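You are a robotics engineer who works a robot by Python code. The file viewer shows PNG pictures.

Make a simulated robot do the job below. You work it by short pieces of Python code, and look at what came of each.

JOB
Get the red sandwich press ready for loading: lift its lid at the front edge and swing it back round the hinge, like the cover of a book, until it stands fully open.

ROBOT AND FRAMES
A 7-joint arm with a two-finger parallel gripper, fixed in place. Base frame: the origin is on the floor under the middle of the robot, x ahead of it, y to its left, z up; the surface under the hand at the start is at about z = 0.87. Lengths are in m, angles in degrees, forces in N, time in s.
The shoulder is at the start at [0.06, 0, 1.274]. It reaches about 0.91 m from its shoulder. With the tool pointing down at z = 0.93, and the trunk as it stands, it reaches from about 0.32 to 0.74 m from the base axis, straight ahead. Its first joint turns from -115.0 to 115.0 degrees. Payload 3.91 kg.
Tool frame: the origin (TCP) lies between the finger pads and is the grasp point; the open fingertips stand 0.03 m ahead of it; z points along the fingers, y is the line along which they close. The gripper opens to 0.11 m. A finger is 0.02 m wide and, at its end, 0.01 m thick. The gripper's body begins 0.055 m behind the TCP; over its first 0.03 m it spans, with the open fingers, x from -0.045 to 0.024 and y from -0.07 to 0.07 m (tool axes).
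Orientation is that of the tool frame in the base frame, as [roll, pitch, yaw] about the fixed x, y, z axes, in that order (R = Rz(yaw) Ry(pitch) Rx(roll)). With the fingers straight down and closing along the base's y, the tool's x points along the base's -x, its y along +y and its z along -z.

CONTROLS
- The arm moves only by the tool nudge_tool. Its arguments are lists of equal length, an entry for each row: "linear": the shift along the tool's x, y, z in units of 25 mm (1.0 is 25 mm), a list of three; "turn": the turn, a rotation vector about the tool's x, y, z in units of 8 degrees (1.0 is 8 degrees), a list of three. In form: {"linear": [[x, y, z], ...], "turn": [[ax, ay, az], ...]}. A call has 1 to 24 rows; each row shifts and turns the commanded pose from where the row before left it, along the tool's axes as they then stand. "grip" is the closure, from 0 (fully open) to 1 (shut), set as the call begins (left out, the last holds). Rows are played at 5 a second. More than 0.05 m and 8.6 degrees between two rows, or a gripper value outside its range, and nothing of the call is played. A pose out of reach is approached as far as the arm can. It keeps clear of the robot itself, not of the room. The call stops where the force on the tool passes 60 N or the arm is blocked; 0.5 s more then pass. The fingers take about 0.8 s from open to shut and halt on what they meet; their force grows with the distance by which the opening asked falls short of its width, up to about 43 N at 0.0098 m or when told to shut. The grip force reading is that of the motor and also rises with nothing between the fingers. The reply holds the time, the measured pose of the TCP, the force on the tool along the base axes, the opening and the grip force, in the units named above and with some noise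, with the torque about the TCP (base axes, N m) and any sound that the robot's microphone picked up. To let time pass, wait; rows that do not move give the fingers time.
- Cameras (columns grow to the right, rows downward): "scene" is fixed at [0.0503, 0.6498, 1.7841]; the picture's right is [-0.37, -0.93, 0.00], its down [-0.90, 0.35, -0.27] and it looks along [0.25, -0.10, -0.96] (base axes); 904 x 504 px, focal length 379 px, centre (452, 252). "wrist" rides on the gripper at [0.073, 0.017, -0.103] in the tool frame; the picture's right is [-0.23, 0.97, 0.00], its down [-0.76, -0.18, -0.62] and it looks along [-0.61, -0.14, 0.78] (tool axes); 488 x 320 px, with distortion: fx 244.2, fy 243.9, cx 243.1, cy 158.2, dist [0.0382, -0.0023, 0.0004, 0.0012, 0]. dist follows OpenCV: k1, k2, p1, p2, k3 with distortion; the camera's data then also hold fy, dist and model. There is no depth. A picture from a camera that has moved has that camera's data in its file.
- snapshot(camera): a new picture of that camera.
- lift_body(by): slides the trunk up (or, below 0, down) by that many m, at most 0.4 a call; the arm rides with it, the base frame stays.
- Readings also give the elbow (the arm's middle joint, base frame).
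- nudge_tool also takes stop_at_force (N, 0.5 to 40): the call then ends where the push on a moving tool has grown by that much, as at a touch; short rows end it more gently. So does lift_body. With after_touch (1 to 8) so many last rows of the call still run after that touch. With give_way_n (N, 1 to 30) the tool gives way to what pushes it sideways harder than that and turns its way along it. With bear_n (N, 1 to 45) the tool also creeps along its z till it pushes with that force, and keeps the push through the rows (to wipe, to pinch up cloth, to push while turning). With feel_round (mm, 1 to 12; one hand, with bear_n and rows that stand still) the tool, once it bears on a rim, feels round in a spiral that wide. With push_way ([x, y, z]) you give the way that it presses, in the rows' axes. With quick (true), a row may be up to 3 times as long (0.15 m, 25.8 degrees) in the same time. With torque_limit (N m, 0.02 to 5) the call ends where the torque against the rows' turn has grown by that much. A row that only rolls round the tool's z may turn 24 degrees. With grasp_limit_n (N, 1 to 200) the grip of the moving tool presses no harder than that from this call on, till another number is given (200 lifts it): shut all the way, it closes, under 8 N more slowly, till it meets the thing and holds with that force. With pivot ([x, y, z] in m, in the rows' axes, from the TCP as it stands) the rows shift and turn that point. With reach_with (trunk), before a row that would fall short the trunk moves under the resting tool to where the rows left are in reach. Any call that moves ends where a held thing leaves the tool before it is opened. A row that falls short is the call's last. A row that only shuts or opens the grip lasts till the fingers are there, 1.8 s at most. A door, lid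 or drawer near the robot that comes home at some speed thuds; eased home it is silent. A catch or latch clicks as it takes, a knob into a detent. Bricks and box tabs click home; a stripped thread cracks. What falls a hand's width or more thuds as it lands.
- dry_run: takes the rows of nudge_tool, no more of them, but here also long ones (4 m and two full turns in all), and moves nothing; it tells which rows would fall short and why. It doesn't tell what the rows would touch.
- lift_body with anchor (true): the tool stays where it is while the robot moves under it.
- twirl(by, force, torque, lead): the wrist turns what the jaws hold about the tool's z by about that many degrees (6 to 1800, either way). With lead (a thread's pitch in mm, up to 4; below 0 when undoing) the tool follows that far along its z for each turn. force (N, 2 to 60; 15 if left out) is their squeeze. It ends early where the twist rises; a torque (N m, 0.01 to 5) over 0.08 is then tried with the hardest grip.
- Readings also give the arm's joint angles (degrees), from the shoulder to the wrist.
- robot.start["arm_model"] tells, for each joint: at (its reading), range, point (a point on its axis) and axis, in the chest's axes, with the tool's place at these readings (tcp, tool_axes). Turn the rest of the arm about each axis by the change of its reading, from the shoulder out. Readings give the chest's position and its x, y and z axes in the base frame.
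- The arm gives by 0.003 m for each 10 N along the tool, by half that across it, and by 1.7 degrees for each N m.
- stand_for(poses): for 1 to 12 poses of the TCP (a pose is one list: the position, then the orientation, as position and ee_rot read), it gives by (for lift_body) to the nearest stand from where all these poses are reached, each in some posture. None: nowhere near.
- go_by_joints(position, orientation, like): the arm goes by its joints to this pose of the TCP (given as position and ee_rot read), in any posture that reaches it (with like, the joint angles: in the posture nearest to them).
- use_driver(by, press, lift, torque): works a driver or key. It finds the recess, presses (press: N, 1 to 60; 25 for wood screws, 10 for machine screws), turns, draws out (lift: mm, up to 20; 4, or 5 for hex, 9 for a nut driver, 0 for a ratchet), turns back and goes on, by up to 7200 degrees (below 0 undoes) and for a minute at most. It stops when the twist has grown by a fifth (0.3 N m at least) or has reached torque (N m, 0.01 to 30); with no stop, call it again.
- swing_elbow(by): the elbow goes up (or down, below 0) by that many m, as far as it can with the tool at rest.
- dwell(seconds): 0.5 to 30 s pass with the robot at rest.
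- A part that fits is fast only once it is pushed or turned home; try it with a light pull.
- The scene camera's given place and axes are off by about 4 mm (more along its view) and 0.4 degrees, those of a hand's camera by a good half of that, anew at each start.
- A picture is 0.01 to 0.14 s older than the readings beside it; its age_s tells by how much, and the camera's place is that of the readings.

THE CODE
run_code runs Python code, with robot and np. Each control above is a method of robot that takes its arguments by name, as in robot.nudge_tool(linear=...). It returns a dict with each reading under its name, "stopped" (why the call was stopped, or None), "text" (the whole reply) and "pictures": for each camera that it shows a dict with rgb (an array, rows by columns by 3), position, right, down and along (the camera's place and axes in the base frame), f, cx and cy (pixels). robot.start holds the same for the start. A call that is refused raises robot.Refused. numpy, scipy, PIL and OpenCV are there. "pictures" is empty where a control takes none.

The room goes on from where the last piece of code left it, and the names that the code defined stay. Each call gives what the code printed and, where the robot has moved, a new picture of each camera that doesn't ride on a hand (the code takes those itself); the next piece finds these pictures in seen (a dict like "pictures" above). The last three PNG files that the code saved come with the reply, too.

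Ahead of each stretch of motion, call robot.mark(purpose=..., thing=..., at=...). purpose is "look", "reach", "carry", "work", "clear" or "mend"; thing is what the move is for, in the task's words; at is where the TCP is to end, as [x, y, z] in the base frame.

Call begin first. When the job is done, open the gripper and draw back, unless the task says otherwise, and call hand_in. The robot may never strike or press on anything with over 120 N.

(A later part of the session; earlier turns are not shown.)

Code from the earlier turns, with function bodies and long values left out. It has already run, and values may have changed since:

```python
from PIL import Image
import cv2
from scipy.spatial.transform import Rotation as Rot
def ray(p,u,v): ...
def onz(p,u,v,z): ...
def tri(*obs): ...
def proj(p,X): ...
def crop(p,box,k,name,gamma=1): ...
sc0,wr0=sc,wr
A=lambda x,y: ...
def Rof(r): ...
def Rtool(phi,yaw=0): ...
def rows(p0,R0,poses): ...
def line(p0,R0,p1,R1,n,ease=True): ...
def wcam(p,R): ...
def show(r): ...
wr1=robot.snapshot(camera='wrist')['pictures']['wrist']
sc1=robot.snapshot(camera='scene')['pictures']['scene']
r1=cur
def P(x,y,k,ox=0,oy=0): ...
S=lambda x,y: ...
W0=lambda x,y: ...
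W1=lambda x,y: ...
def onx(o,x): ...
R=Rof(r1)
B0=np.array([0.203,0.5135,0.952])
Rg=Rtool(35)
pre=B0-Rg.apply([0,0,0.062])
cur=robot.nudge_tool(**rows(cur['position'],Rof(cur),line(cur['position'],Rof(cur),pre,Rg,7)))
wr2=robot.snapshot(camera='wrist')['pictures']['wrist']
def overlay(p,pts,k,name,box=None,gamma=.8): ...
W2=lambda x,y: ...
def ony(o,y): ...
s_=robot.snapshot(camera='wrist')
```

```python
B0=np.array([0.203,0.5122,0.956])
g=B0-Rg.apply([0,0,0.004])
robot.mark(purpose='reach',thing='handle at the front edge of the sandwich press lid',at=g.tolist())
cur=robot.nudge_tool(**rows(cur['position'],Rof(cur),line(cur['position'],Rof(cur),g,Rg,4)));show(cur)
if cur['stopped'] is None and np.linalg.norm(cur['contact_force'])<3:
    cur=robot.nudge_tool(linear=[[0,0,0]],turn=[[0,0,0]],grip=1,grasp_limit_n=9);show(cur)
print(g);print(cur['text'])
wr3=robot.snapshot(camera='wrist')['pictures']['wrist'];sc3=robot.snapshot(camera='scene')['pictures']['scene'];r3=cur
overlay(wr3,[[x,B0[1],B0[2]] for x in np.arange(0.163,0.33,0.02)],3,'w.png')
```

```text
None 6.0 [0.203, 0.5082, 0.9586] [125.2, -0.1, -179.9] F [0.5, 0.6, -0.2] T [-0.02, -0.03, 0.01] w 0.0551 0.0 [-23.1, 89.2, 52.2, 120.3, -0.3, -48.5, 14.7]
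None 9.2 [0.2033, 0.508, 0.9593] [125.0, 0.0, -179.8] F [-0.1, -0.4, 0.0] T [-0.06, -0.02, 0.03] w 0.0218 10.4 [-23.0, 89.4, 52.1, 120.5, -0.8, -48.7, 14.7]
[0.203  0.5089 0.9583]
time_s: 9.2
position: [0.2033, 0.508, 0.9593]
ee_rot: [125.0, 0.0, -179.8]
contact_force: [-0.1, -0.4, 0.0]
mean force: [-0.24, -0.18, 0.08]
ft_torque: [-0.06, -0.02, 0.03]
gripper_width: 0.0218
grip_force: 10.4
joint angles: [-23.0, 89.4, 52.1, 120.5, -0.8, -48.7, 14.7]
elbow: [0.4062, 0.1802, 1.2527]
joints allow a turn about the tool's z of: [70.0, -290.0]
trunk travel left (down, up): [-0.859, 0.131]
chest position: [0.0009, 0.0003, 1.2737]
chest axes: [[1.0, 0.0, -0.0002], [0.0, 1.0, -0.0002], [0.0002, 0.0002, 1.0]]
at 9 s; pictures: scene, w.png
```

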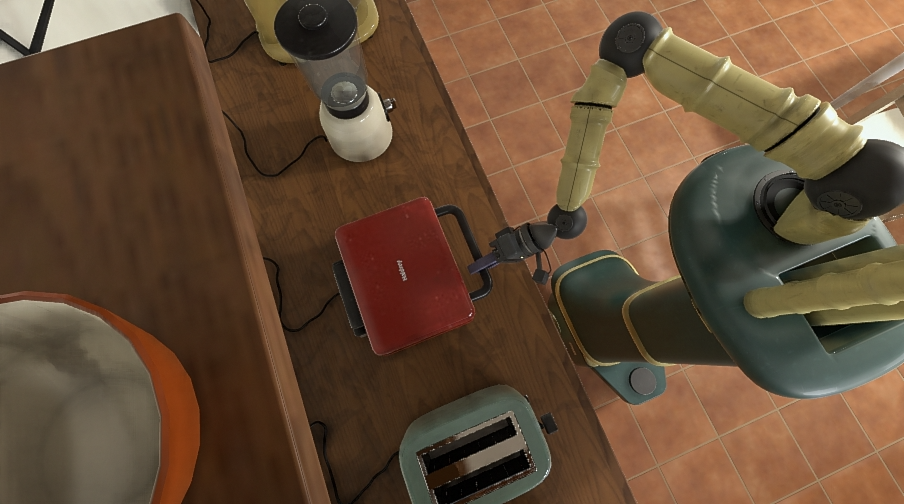

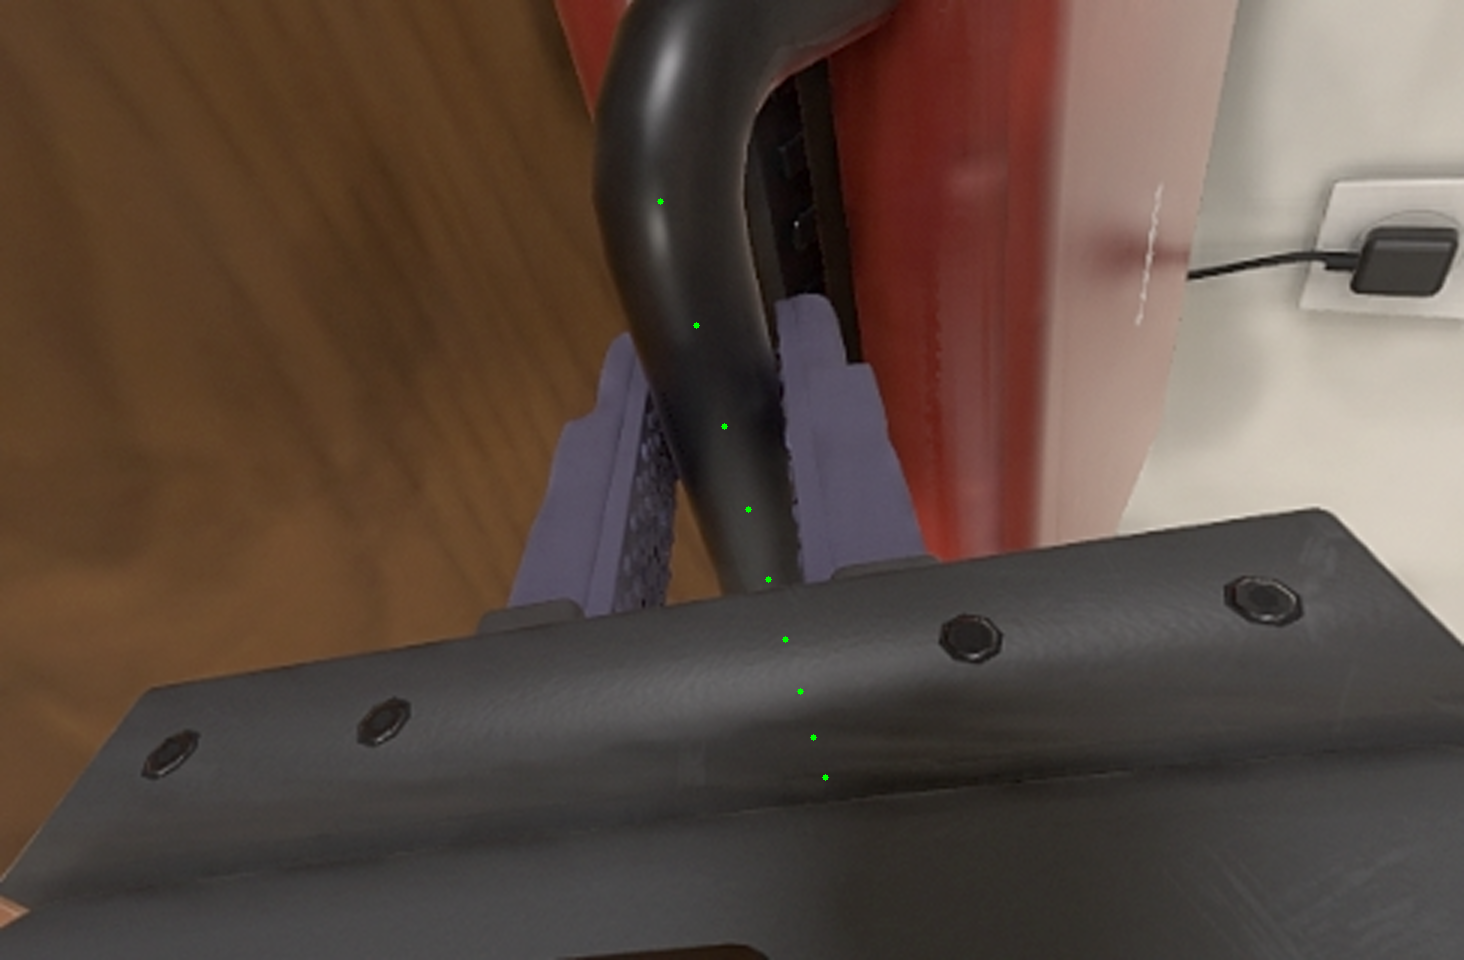

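```python
H=np.array([0.203,0.807,0.952])
def bar(th): return H+Rot.from_euler('x',-th,degrees=True).apply(B0-H)
def arcpose(th,off=None):
    R=Rtool(np.interp(th,[0,40,108,125],[35,30,7,7]))
    if off is None: off=np.interp(th,[0,60],[0.004,0.009])
    return bar(th)-R.apply([0,0,off]),R
def ease(a,b,n):
    t=np.arange(1,n+1)/n;return a+(b-a)*(0.5*t+0.5*(3*t*t-2*t**3))
print(robot.dry_run(**rows(cur['position'],Rof(cur),[arcpose(t) for t in range(5,121,5)]))['text'])
robot.mark(purpose='work',thing='lid of the red sandwich press',at=arcpose(105)[0].tolist())
cur=robot.nudge_tool(**rows(cur['position'],Rof(cur),[arcpose(t) for t in ease(0,40,12)]));show(cur);print(arcpose(40)[0]);print(cur['text'])
wr4=robot.snapshot(camera='wrist')['pictures']['wrist'];sc4=robot.snapshot(camera='scene')['pictures']['scene'];r4=cur
b=bar(40);overlay(wr4,[[x,b[1],b[2]] for x in np.arange(0.163,0.33,0.02)],3,'w.png')
crop(sc4,(290,160,540,390),5,'a.png')
```

```text
would fall short: row 22, 23, 24 (row 22: the arm is stretched; short by 0.01 m and 0.0 degrees; no clear posture reaches the last pose from here; with reach_with the robot looks for a place from which the rows are in reach)
None 12.1 [0.2015, 0.5787, 1.15] [120.0, -0.2, 179.6] F [1.5, 2.7, -6.9] T [-0.06, -0.16, 0.11] w 0.0218 11.3 [-26.4, 65.7, 64.2, 119.2, 20.0, -39.7, 17.1]
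[0.203  0.5774 1.1482]
time_s: 12.1
position: [0.2015, 0.5787, 1.15]
ee_rot: [120.0, -0.2, 179.6]
contact_force: [1.5, 2.7, -6.9]
ft_torque: [-0.06, -0.16, 0.11]
gripper_width: 0.0218
grip_force: 11.3
joint angles: [-26.4, 65.7, 64.2, 119.2, 20.0, -39.7, 17.1]
elbow: [0.3668, 0.1912, 1.4192]
joints allow a turn about the tool's z of: [150.0, -310.0]
trunk travel left (down, up): [-0.859, 0.131]
chest position: [0.0007, 0.0005, 1.2724]
chest axes: [[1.0, 0.0, -0.0007], [0.0, 1.0, -0.001], [0.0007, 0.001, 1.0]]
at 12 s; pictures: scene, w.png, a.png
```

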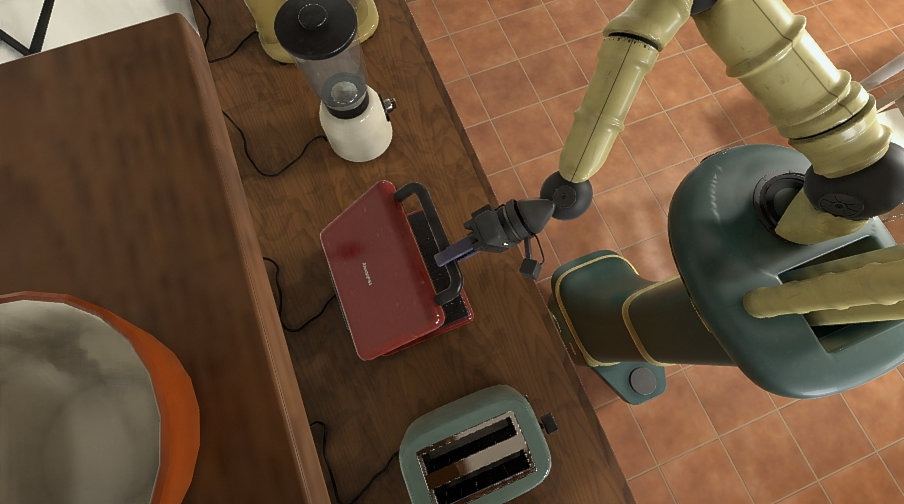

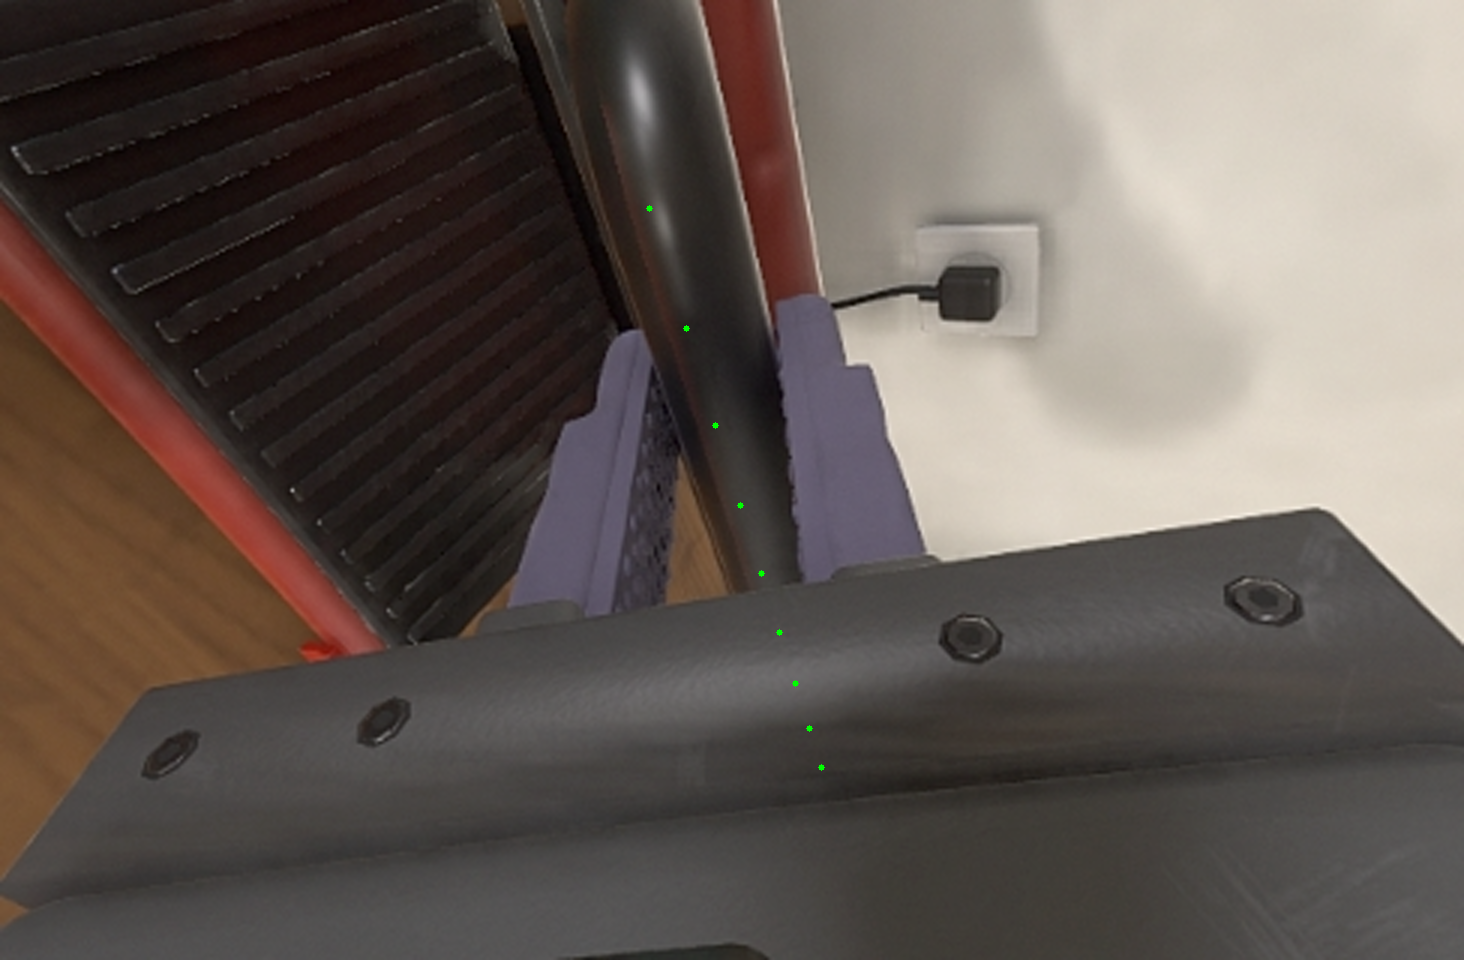

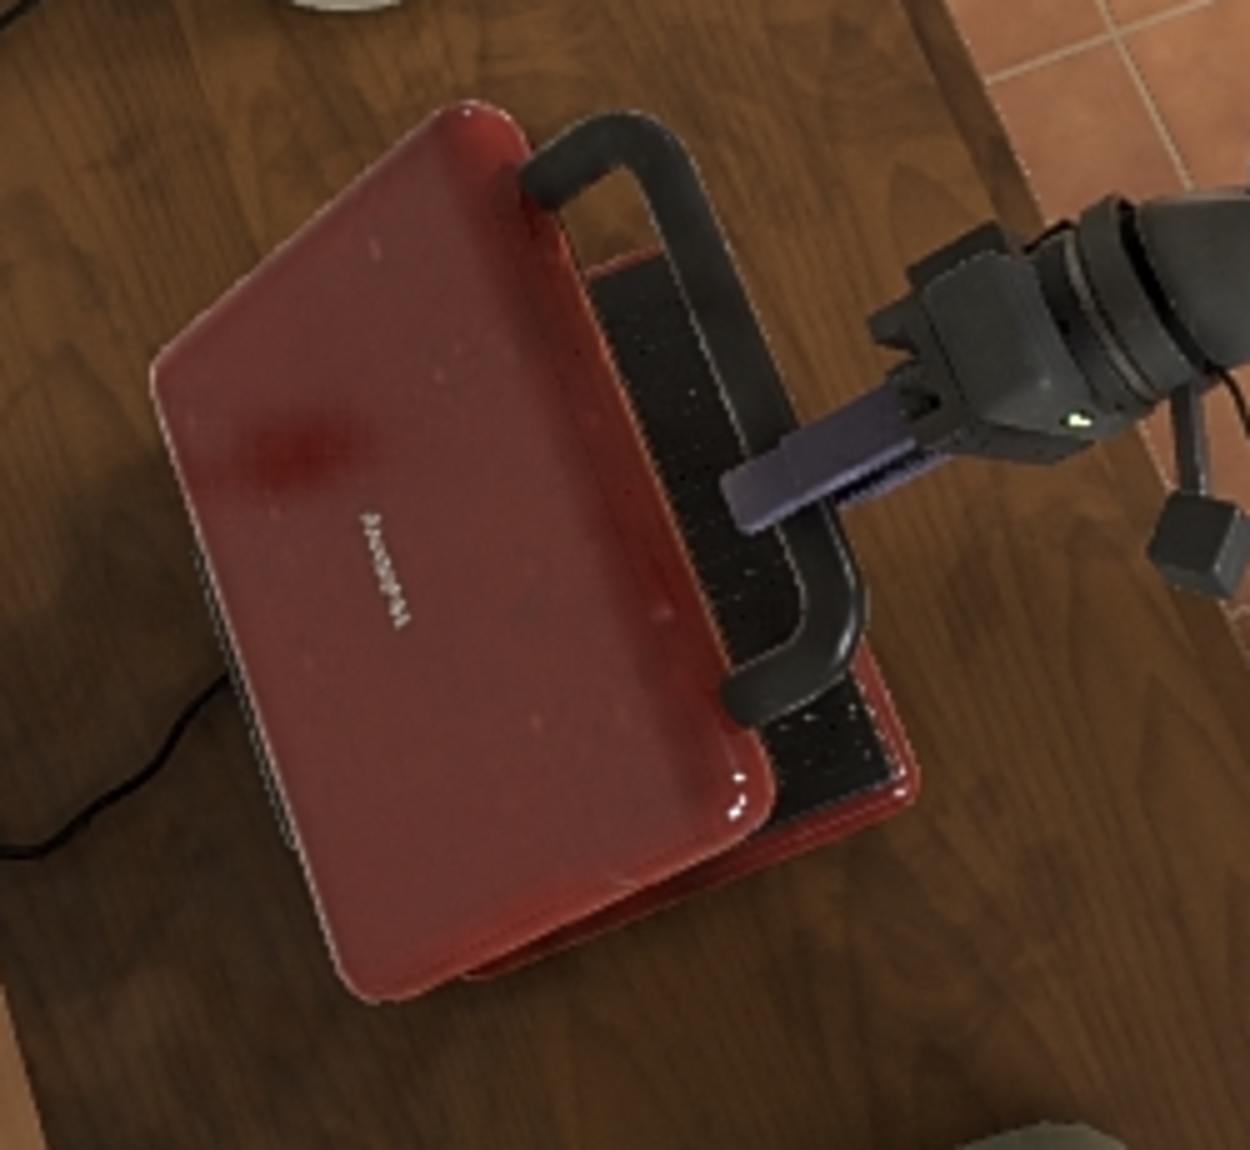

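```python
from scipy.optimize import least_squares
def tp(r,v): return np.array(r['position'])+Rof(r).apply(v)
def cal(p,q):
    d=dict(p);Q=Rot.from_rotvec(q[3:6]);d['position']=p['position']+q[:3]
    for k in('right','down','along'): d[k]=Q.apply(p[k])
    return d
Sp=lambda x,y:P(x,y,5,290,160)
obs=[([0.3596,0.6276,0.9902],Sp(585,280)),([0.2713,0.6789,0.9902],Sp(545,503)),([0.2264,0.6806,0.9905],Sp(575,603)),
 (tp(r1,[0,0.036,0.03]),P(218,468,8,480,170)),(tp(r1,[0,-0.0275,0.03]),P(372,470,8,480,170)),(tp(r4,[0,0.019,0.03]),Sp(732,505)),
 (tp(robot.start,[0.01,0.055,0.03]),P(1098,330,2)),(tp(robot.start,[0.01,-0.055,0.03]),P(1291,260,2))]
f=lambda q:np.r_[np.concatenate([proj(cal(sc0,q),X)[0]-u for X,u in obs])/0.7,q[:3]/0.005,q[3:]/np.radians(.5)]
o=least_squares(f,np.zeros(6));qc=o.x;print(qc,o.fun)
C=cal(sc0,qc)
pairs=[((585,280),(375,245)),((545,503),(370,515)),((575,603),(402,627)),((733,689),(537,721)),((438,633),(309,661)),((651,392),(441,376)),((411,492),(274,511))]
X0=[onz(C,*Sp(*a),0.9903) for a,b in pairs];U=[Sp(*b) for a,b in pairs]
X0.append(np.array([0.1805,0.5673,0.9799]));U.append(Sp(662,613))
def rot(X,h,th): h=np.array([0,h[0],h[1]]);return h+Rot.from_euler('x',-th,degrees=True).apply(np.array(X)-h)
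def barres(c,b,uv):
    p,d=ray(c,*uv);n=np.cross(d,[1,0,0]);n/=np.linalg.norm(n);return (b-p)@n
def f2(q):
    b=rot(B0,q[:2],q[2]);bt=Rof(r4).inv().apply(b-r4['position'])
    return np.r_[(proj(C,rot(X0,q[:2],q[2]))-U).ravel()/.5,bt[1]/.001,barres(C,b,Sp(690,240))/.001,barres(C,b,Sp(760,410))/.001]
o=least_squares(f2,[.807,.952,40]);print(o.x,o.fun,np.sqrt(np.diag(np.linalg.inv(o.jac.T@o.jac))))
print('bar in tool',Rof(r4).inv().apply(rot(B0,o.x[:2],o.x[2])-r4['position']))
print('bar0 res',barres(C,B0,Sp(858,300)),barres(C,B0,Sp(985,580)))
print('barrel',onz(C,*P(440,950,11,320,245),.95),onz(C,*P(375,960,11,320,245),.95))
```

```text
[ 0.002  -0.0044 -0.0075  0.0009  0.0143  0.0041] [ 0.8748  0.3042 -0.2189  0.1063  0.1484 -0.5387  0.57    0.0897 -0.2279
 -0.4616 -0.7821  1.1255  1.1582 -0.8304 -1.2164  0.4009  0.3904 -0.8763
 -1.5025  0.0986  1.6332  0.4694]
[ 0.8096  0.942  39.9165] [-0.0954  1.7228 -0.0823 -0.1595  0.2508 -0.5758 -0.8814  0.1509  0.0285
  0.1119 -1.0307 -0.4248  0.4256  0.1717  0.1398  1.012   0.3243  1.4535
  0.7916] [0.0018 0.0009 0.305 ]
bar in tool [-0.0014  0.0003  0.0134]
bar0 res 0.0022561706703487948 -0.001516331617825111
barrel [0.1658 0.8094 0.95  ] [0.1686 0.8217 0.95  ]
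at 12 s; pictures: none, as the robot has not moved
```

```python
H=np.array([0.203,0.8093,0.942])
robot.mark(purpose='work',thing='lid of the red sandwich press',at=arcpose(105,0.015)[0].tolist())
cur=robot.nudge_tool(**rows(cur['position'],Rof(cur),[arcpose(t,0.013) for t in ease(40,88,14)]));show(cur);print(arcpose(88,.013)[0]);print(cur['text'])
wr5=robot.snapshot(camera='wrist')['pictures']['wrist'];sc5=robot.snapshot(camera='scene')['pictures']['scene'];r5=cur
b=bar(88);overlay(wr5,[[x,b[1],b[2]] for x in np.arange(0.163,0.33,0.02)],3,'w.png')
overlay(cal(sc5,qc),[[x,b[1],b[2]] for x in np.arange(0.163,0.33,0.02)],5,'a.png',box=(250,150,500,380))
```

```text
None 15.3 [0.205, 0.797, 1.2434] [103.6, 0.1, 179.8] F [-2.6, 0.3, 3.9] T [-0.04, 0.08, -0.08] w 0.0219 10.9 [-48.5, 73.6, 64.9, 70.8, 18.9, -21.5, 11.7]
[0.203  0.8003 1.2425]
time_s: 15.3
position: [0.205, 0.797, 1.2434]
ee_rot: [103.6, 0.1, 179.8]
contact_force: [-2.6, 0.3, 3.9]
ft_torque: [-0.04, 0.08, -0.08]
gripper_width: 0.0219
grip_force: 10.9
joint angles: [-48.5, 73.6, 64.9, 70.8, 18.9, -21.5, 11.7]
elbow: [0.2832, 0.3073, 1.3702]
joints allow a turn about the tool's z of: [150.0, -350.0]
trunk travel left (down, up): [-0.859, 0.131]
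chest position: [0.0, -0.0005, 1.2742]
chest axes: [[1.0, 0.0, 0.0002], [0.0, 1.0, 0.0004], [-0.0002, -0.0004, 1.0]]
at 15 s; pictures: scene, w.png, a.png
```

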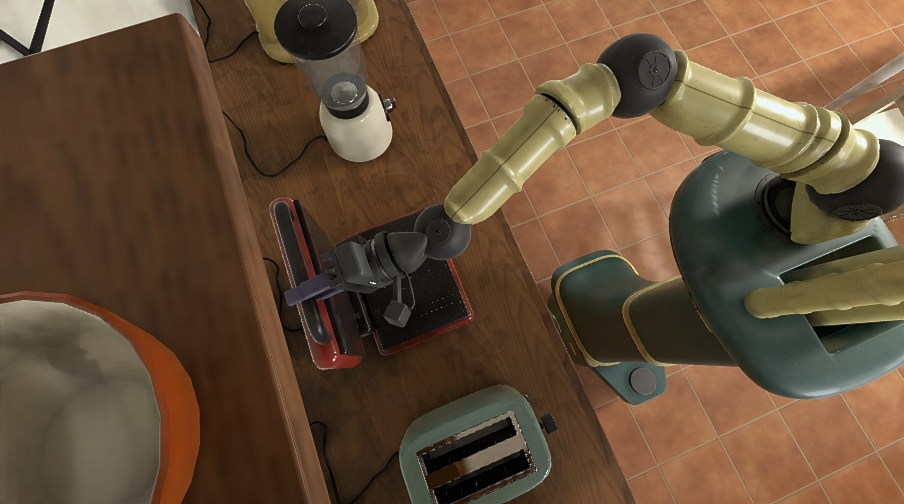

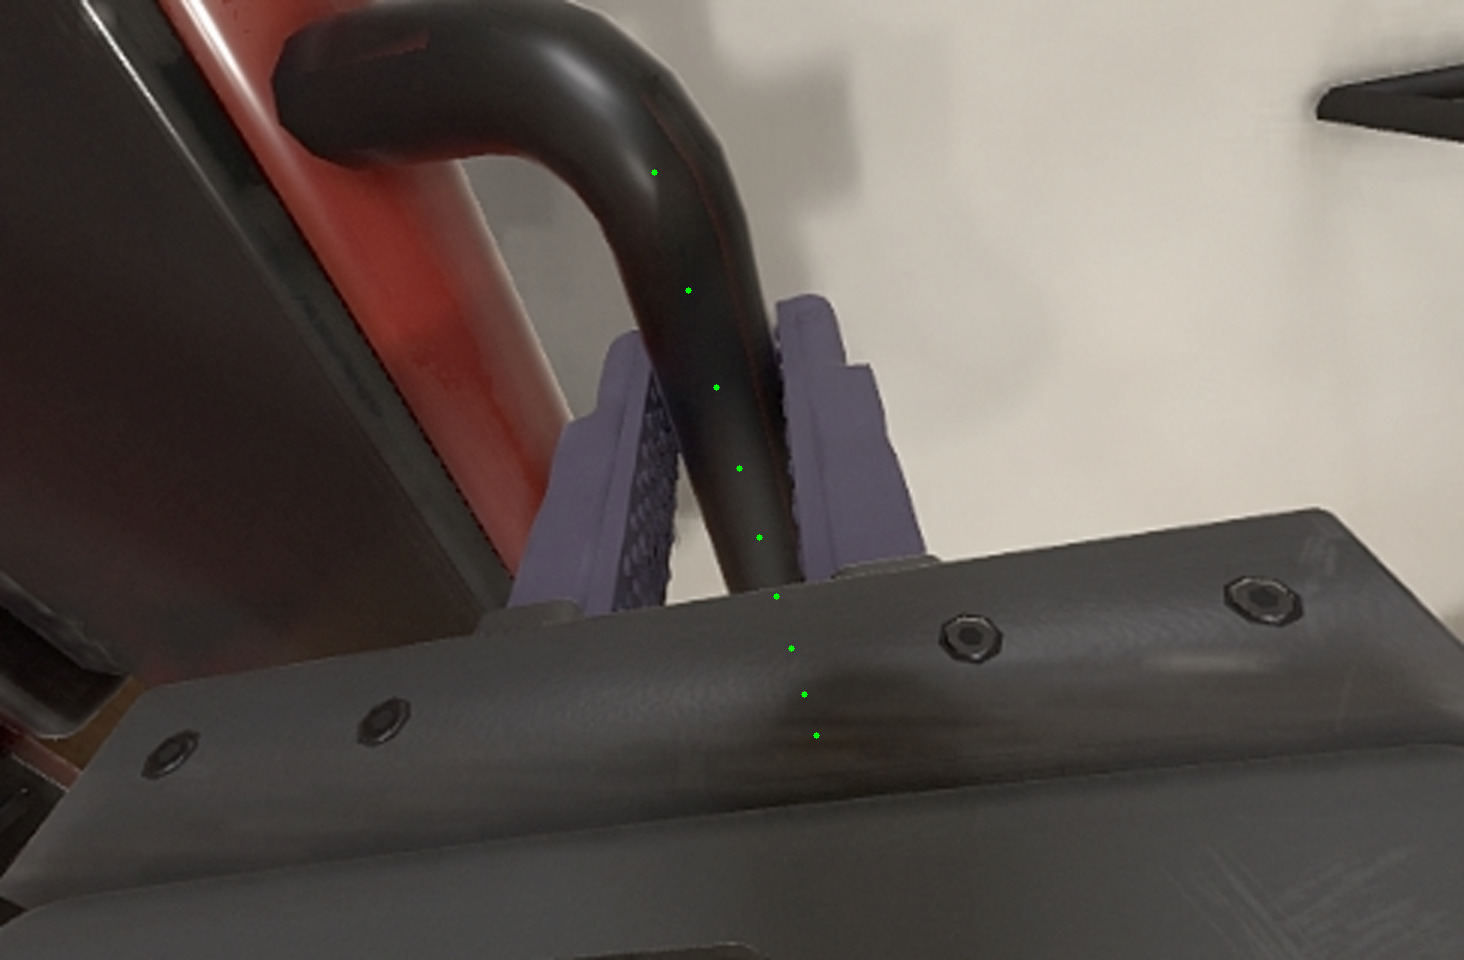

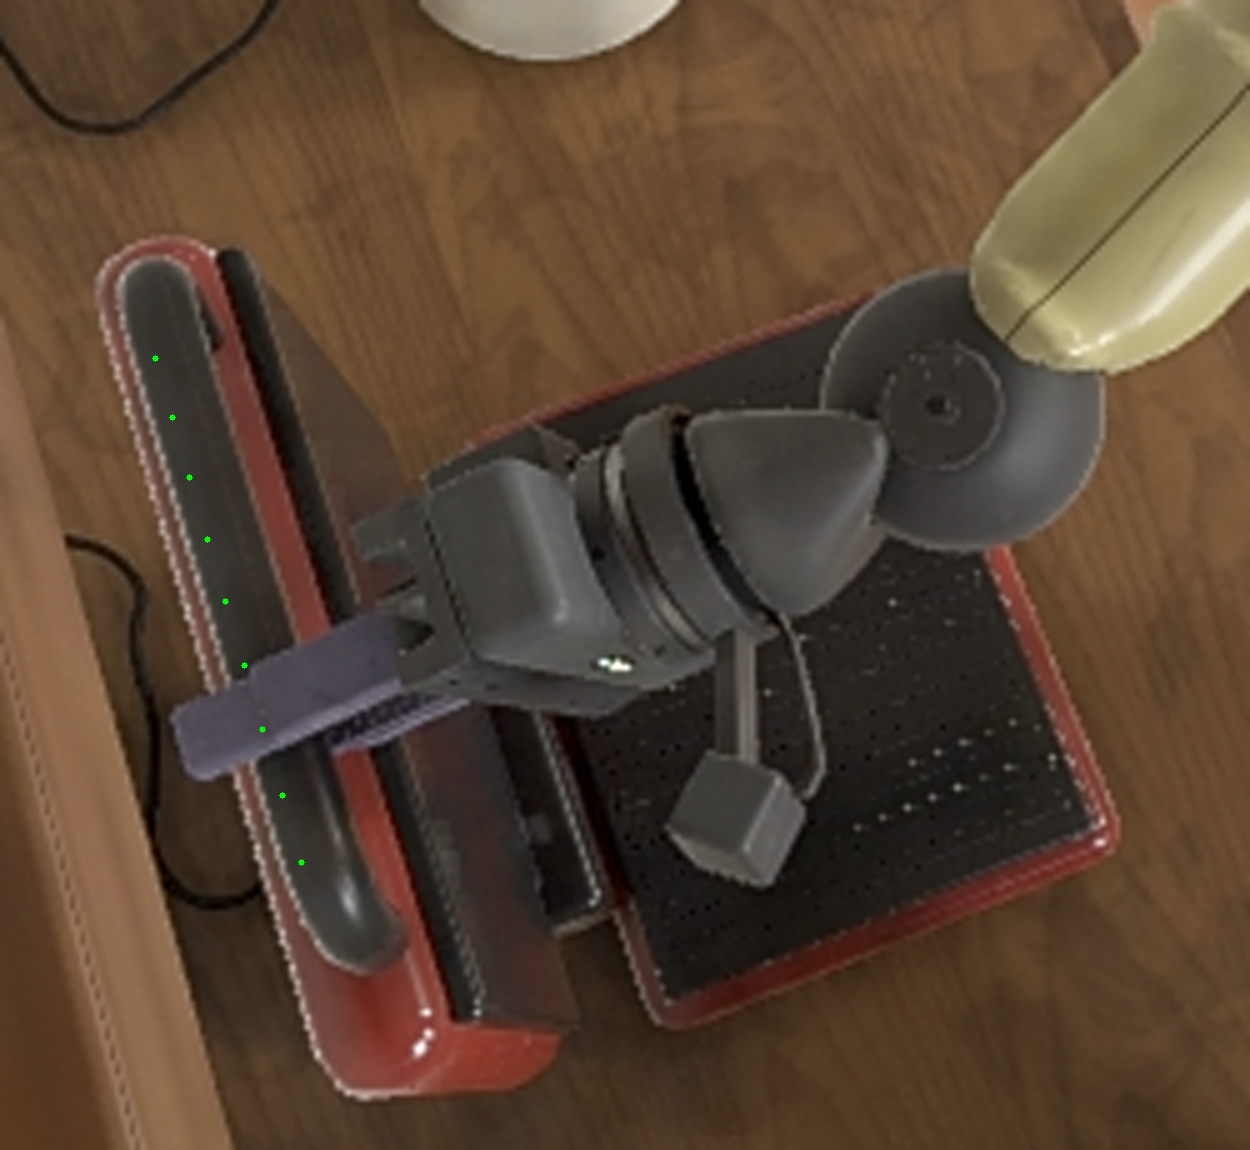

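```python
print('bracket foot',ony((wr5,*P(1320,104,3)),1.0))
def arc2(th,off=0.010):
    p,R=arcpose(th,off);b=bar(th);return p+0.001*(b-H)/np.linalg.norm(b-H),R
ths=list(np.linspace(87.5,104.5,13)[1:])
rw=rows(cur['position'],Rof(cur),[arc2(t) for t in ths])
d=robot.dry_run(**rw)['text'];print(d,arc2(ths[-1])[0])
robot.mark(purpose='work',thing='lid of the red sandwich press',at=arc2(ths[-1])[0].tolist())
cur=robot.nudge_tool(**rw,stop_at_force=2.5);show(cur);print(cur['text'])
wr6=robot.snapshot(camera='wrist')['pictures']['wrist'];sc6=robot.snapshot(camera='scene')['pictures']['scene'];r6=cur
b=tp(cur,[0,0,.01]);print(b,np.degrees(np.arctan2(b[2]-H[2],H[1]-b[1]))-2.7)
overlay(wr6,[[x,b[1],b[2]] for x in np.arange(0.163,0.33,0.02)],3,'w.png')
overlay(cal(sc6,qc),[[x,b[1],b[2]] for x in np.arange(0.163,0.33,0.02)],5,'a.png',box=(250,150,500,380))
```

```text
bracket foot [0.2323 1.     1.3903]
every row is in reach [0.203  0.8876 1.2285]
stopped in row 2: the force on the tool changed by as much as was asked; the commanded pose now lies on the row's line, as far along as the tool got 16.4 [0.2043, 0.8054, 1.2441] [103.5, -0.2, -179.8] F [0.9, 0.6, 1.9] T [0.0, 0.13, -0.09] w 0.022 11.0 [-49.5, 74.0, 64.4, 68.4, 19.2, -19.8, 11.6]
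time_s: 16.4
position: [0.2043, 0.8054, 1.2441]
ee_rot: [103.5, -0.2, -179.8]
contact_force: [0.9, 0.6, 1.9]
ft_torque: [0.0, 0.13, -0.09]
gripper_width: 0.022
grip_force: 11.0
joint angles: [-49.5, 74.0, 64.4, 68.4, 19.2, -19.8, 11.6]
elbow: [0.2805, 0.31, 1.3655]
joints allow a turn about the tool's z of: [150.0, -360.0]
trunk travel left (down, up): [-0.86, 0.13]
chest position: [-0.0002, 0.0005, 1.2751]
chest axes: [[1.0, 0.0, -0.0001], [0.0, 1.0, -0.0002], [0.0001, 0.0002, 1.0]]
stopped in row 2: the force on the tool changed by as much as was asked; the commanded pose now lies on the row's line, as far along as the tool got
[0.2043 0.8151 1.2418] 88.41295771629136
at 16 s; pictures: scene, w.png, a.png
```

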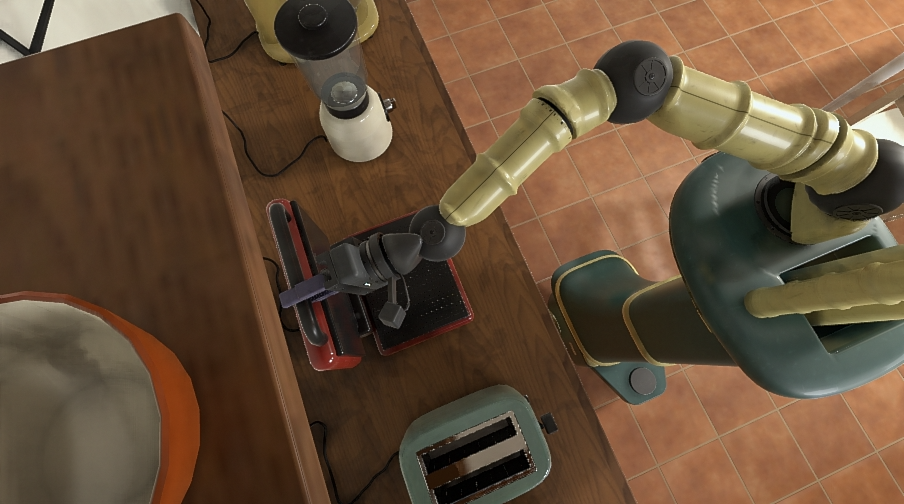

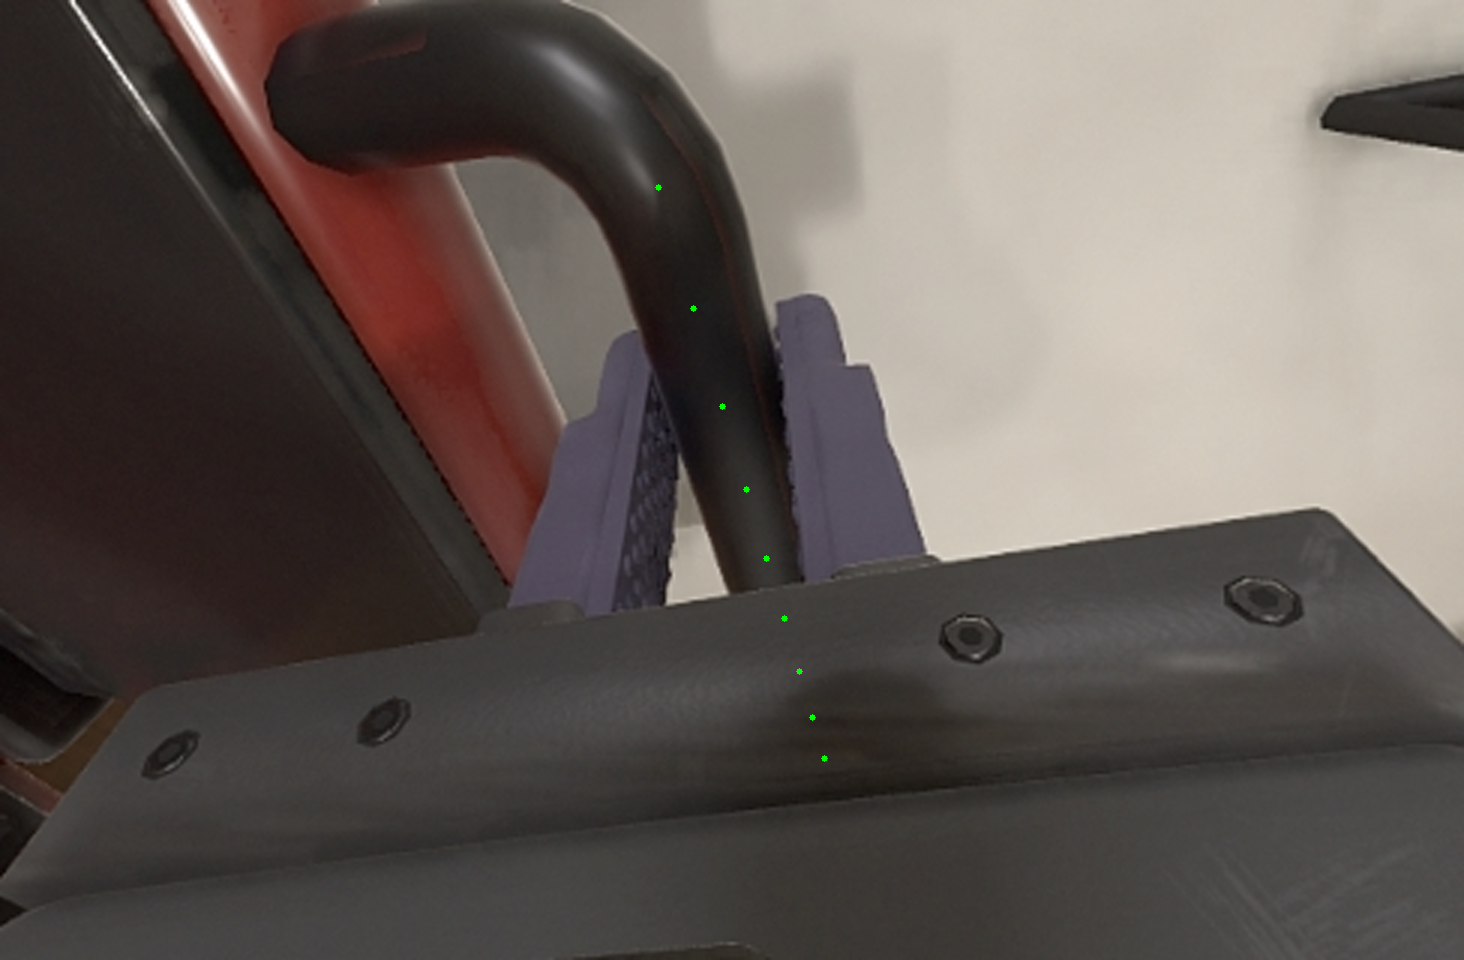

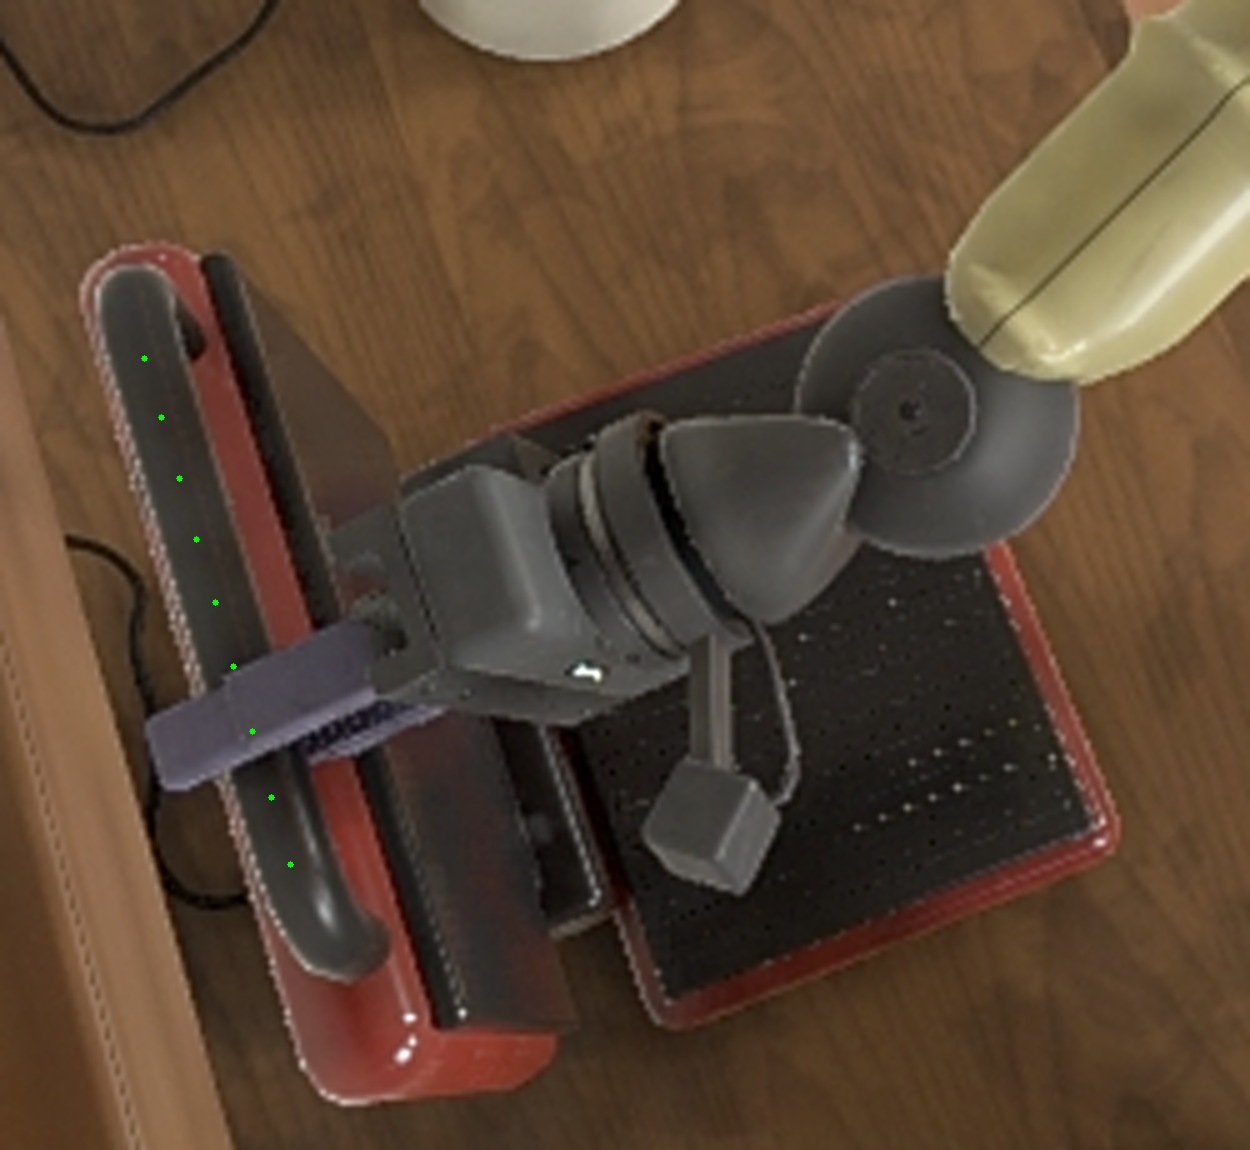

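```python
ths=list(np.linspace(88.4,104.7,12)[1:])
rw=rows(*arc2(88.4),[arc2(t) for t in ths])
d=robot.dry_run(**rw)['text'];print(d,arc2(ths[-1])[0])
robot.mark(purpose='work',thing='lid of the red sandwich press',at=arc2(ths[-1])[0].tolist())
cur=robot.nudge_tool(**rw,stop_at_force=4.5);show(cur);print(cur['text'])
wr7=robot.snapshot(camera='wrist')['pictures']['wrist'];sc7=robot.snapshot(camera='scene')['pictures']['scene'];r7=cur
b=tp(cur,[0,0,.01]);print(b,np.degrees(np.arctan2(b[2]-H[2],H[1]-b[1]))-2.7,np.linalg.norm((b-H)[1:]))
overlay(wr7,[[x,b[1],b[2]] for x in np.arange(0.163,0.33,0.02)],3,'w.png')
overlay(cal(sc7,qc),[[x,b[1],b[2]] for x in np.arange(0.163,0.33,0.02)],5,'a.png',box=(250,150,500,380))
```

```text
every row is in reach [0.203  0.8886 1.2282]
stopped in row 3: the force on the tool changed by as much as was asked; the commanded pose now lies on the row's line, as far along as the tool got 17.7 [0.2049, 0.814, 1.2452] [102.7, -0.3, -180.0] F [2.4, 0.0, 2.2] T [-0.03, 0.07, -0.04] w 0.022 11.0 [-50.9, 75.2, 64.7, 65.4, 18.3, -19.1, 11.6]
time_s: 17.7
position: [0.2049, 0.814, 1.2452]
ee_rot: [102.7, -0.3, -180.0]
contact_force: [2.4, 0.0, 2.2]
ft_torque: [-0.03, 0.07, -0.04]
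gripper_width: 0.022
grip_force: 11.0
joint angles: [-50.9, 75.2, 64.7, 65.4, 18.3, -19.1, 11.6]
elbow: [0.2755, 0.3179, 1.3579]
joints allow a turn about the tool's z of: [150.0, -360.0]
trunk travel left (down, up): [-0.86, 0.13]
chest position: [-0.0, 0.0005, 1.2751]
chest axes: [[1.0, 0.0, -0.0003], [0.0, 1.0, -0.0002], [0.0003, 0.0002, 1.0]]
stopped in row 3: the force on the tool changed by as much as was asked; the commanded pose now lies on the row's line, as far along as the tool got
[0.2049 0.8238 1.243 ] 90.04946887754434 0.30134847105284146
at 18 s; pictures: scene, w.png, a.png
```

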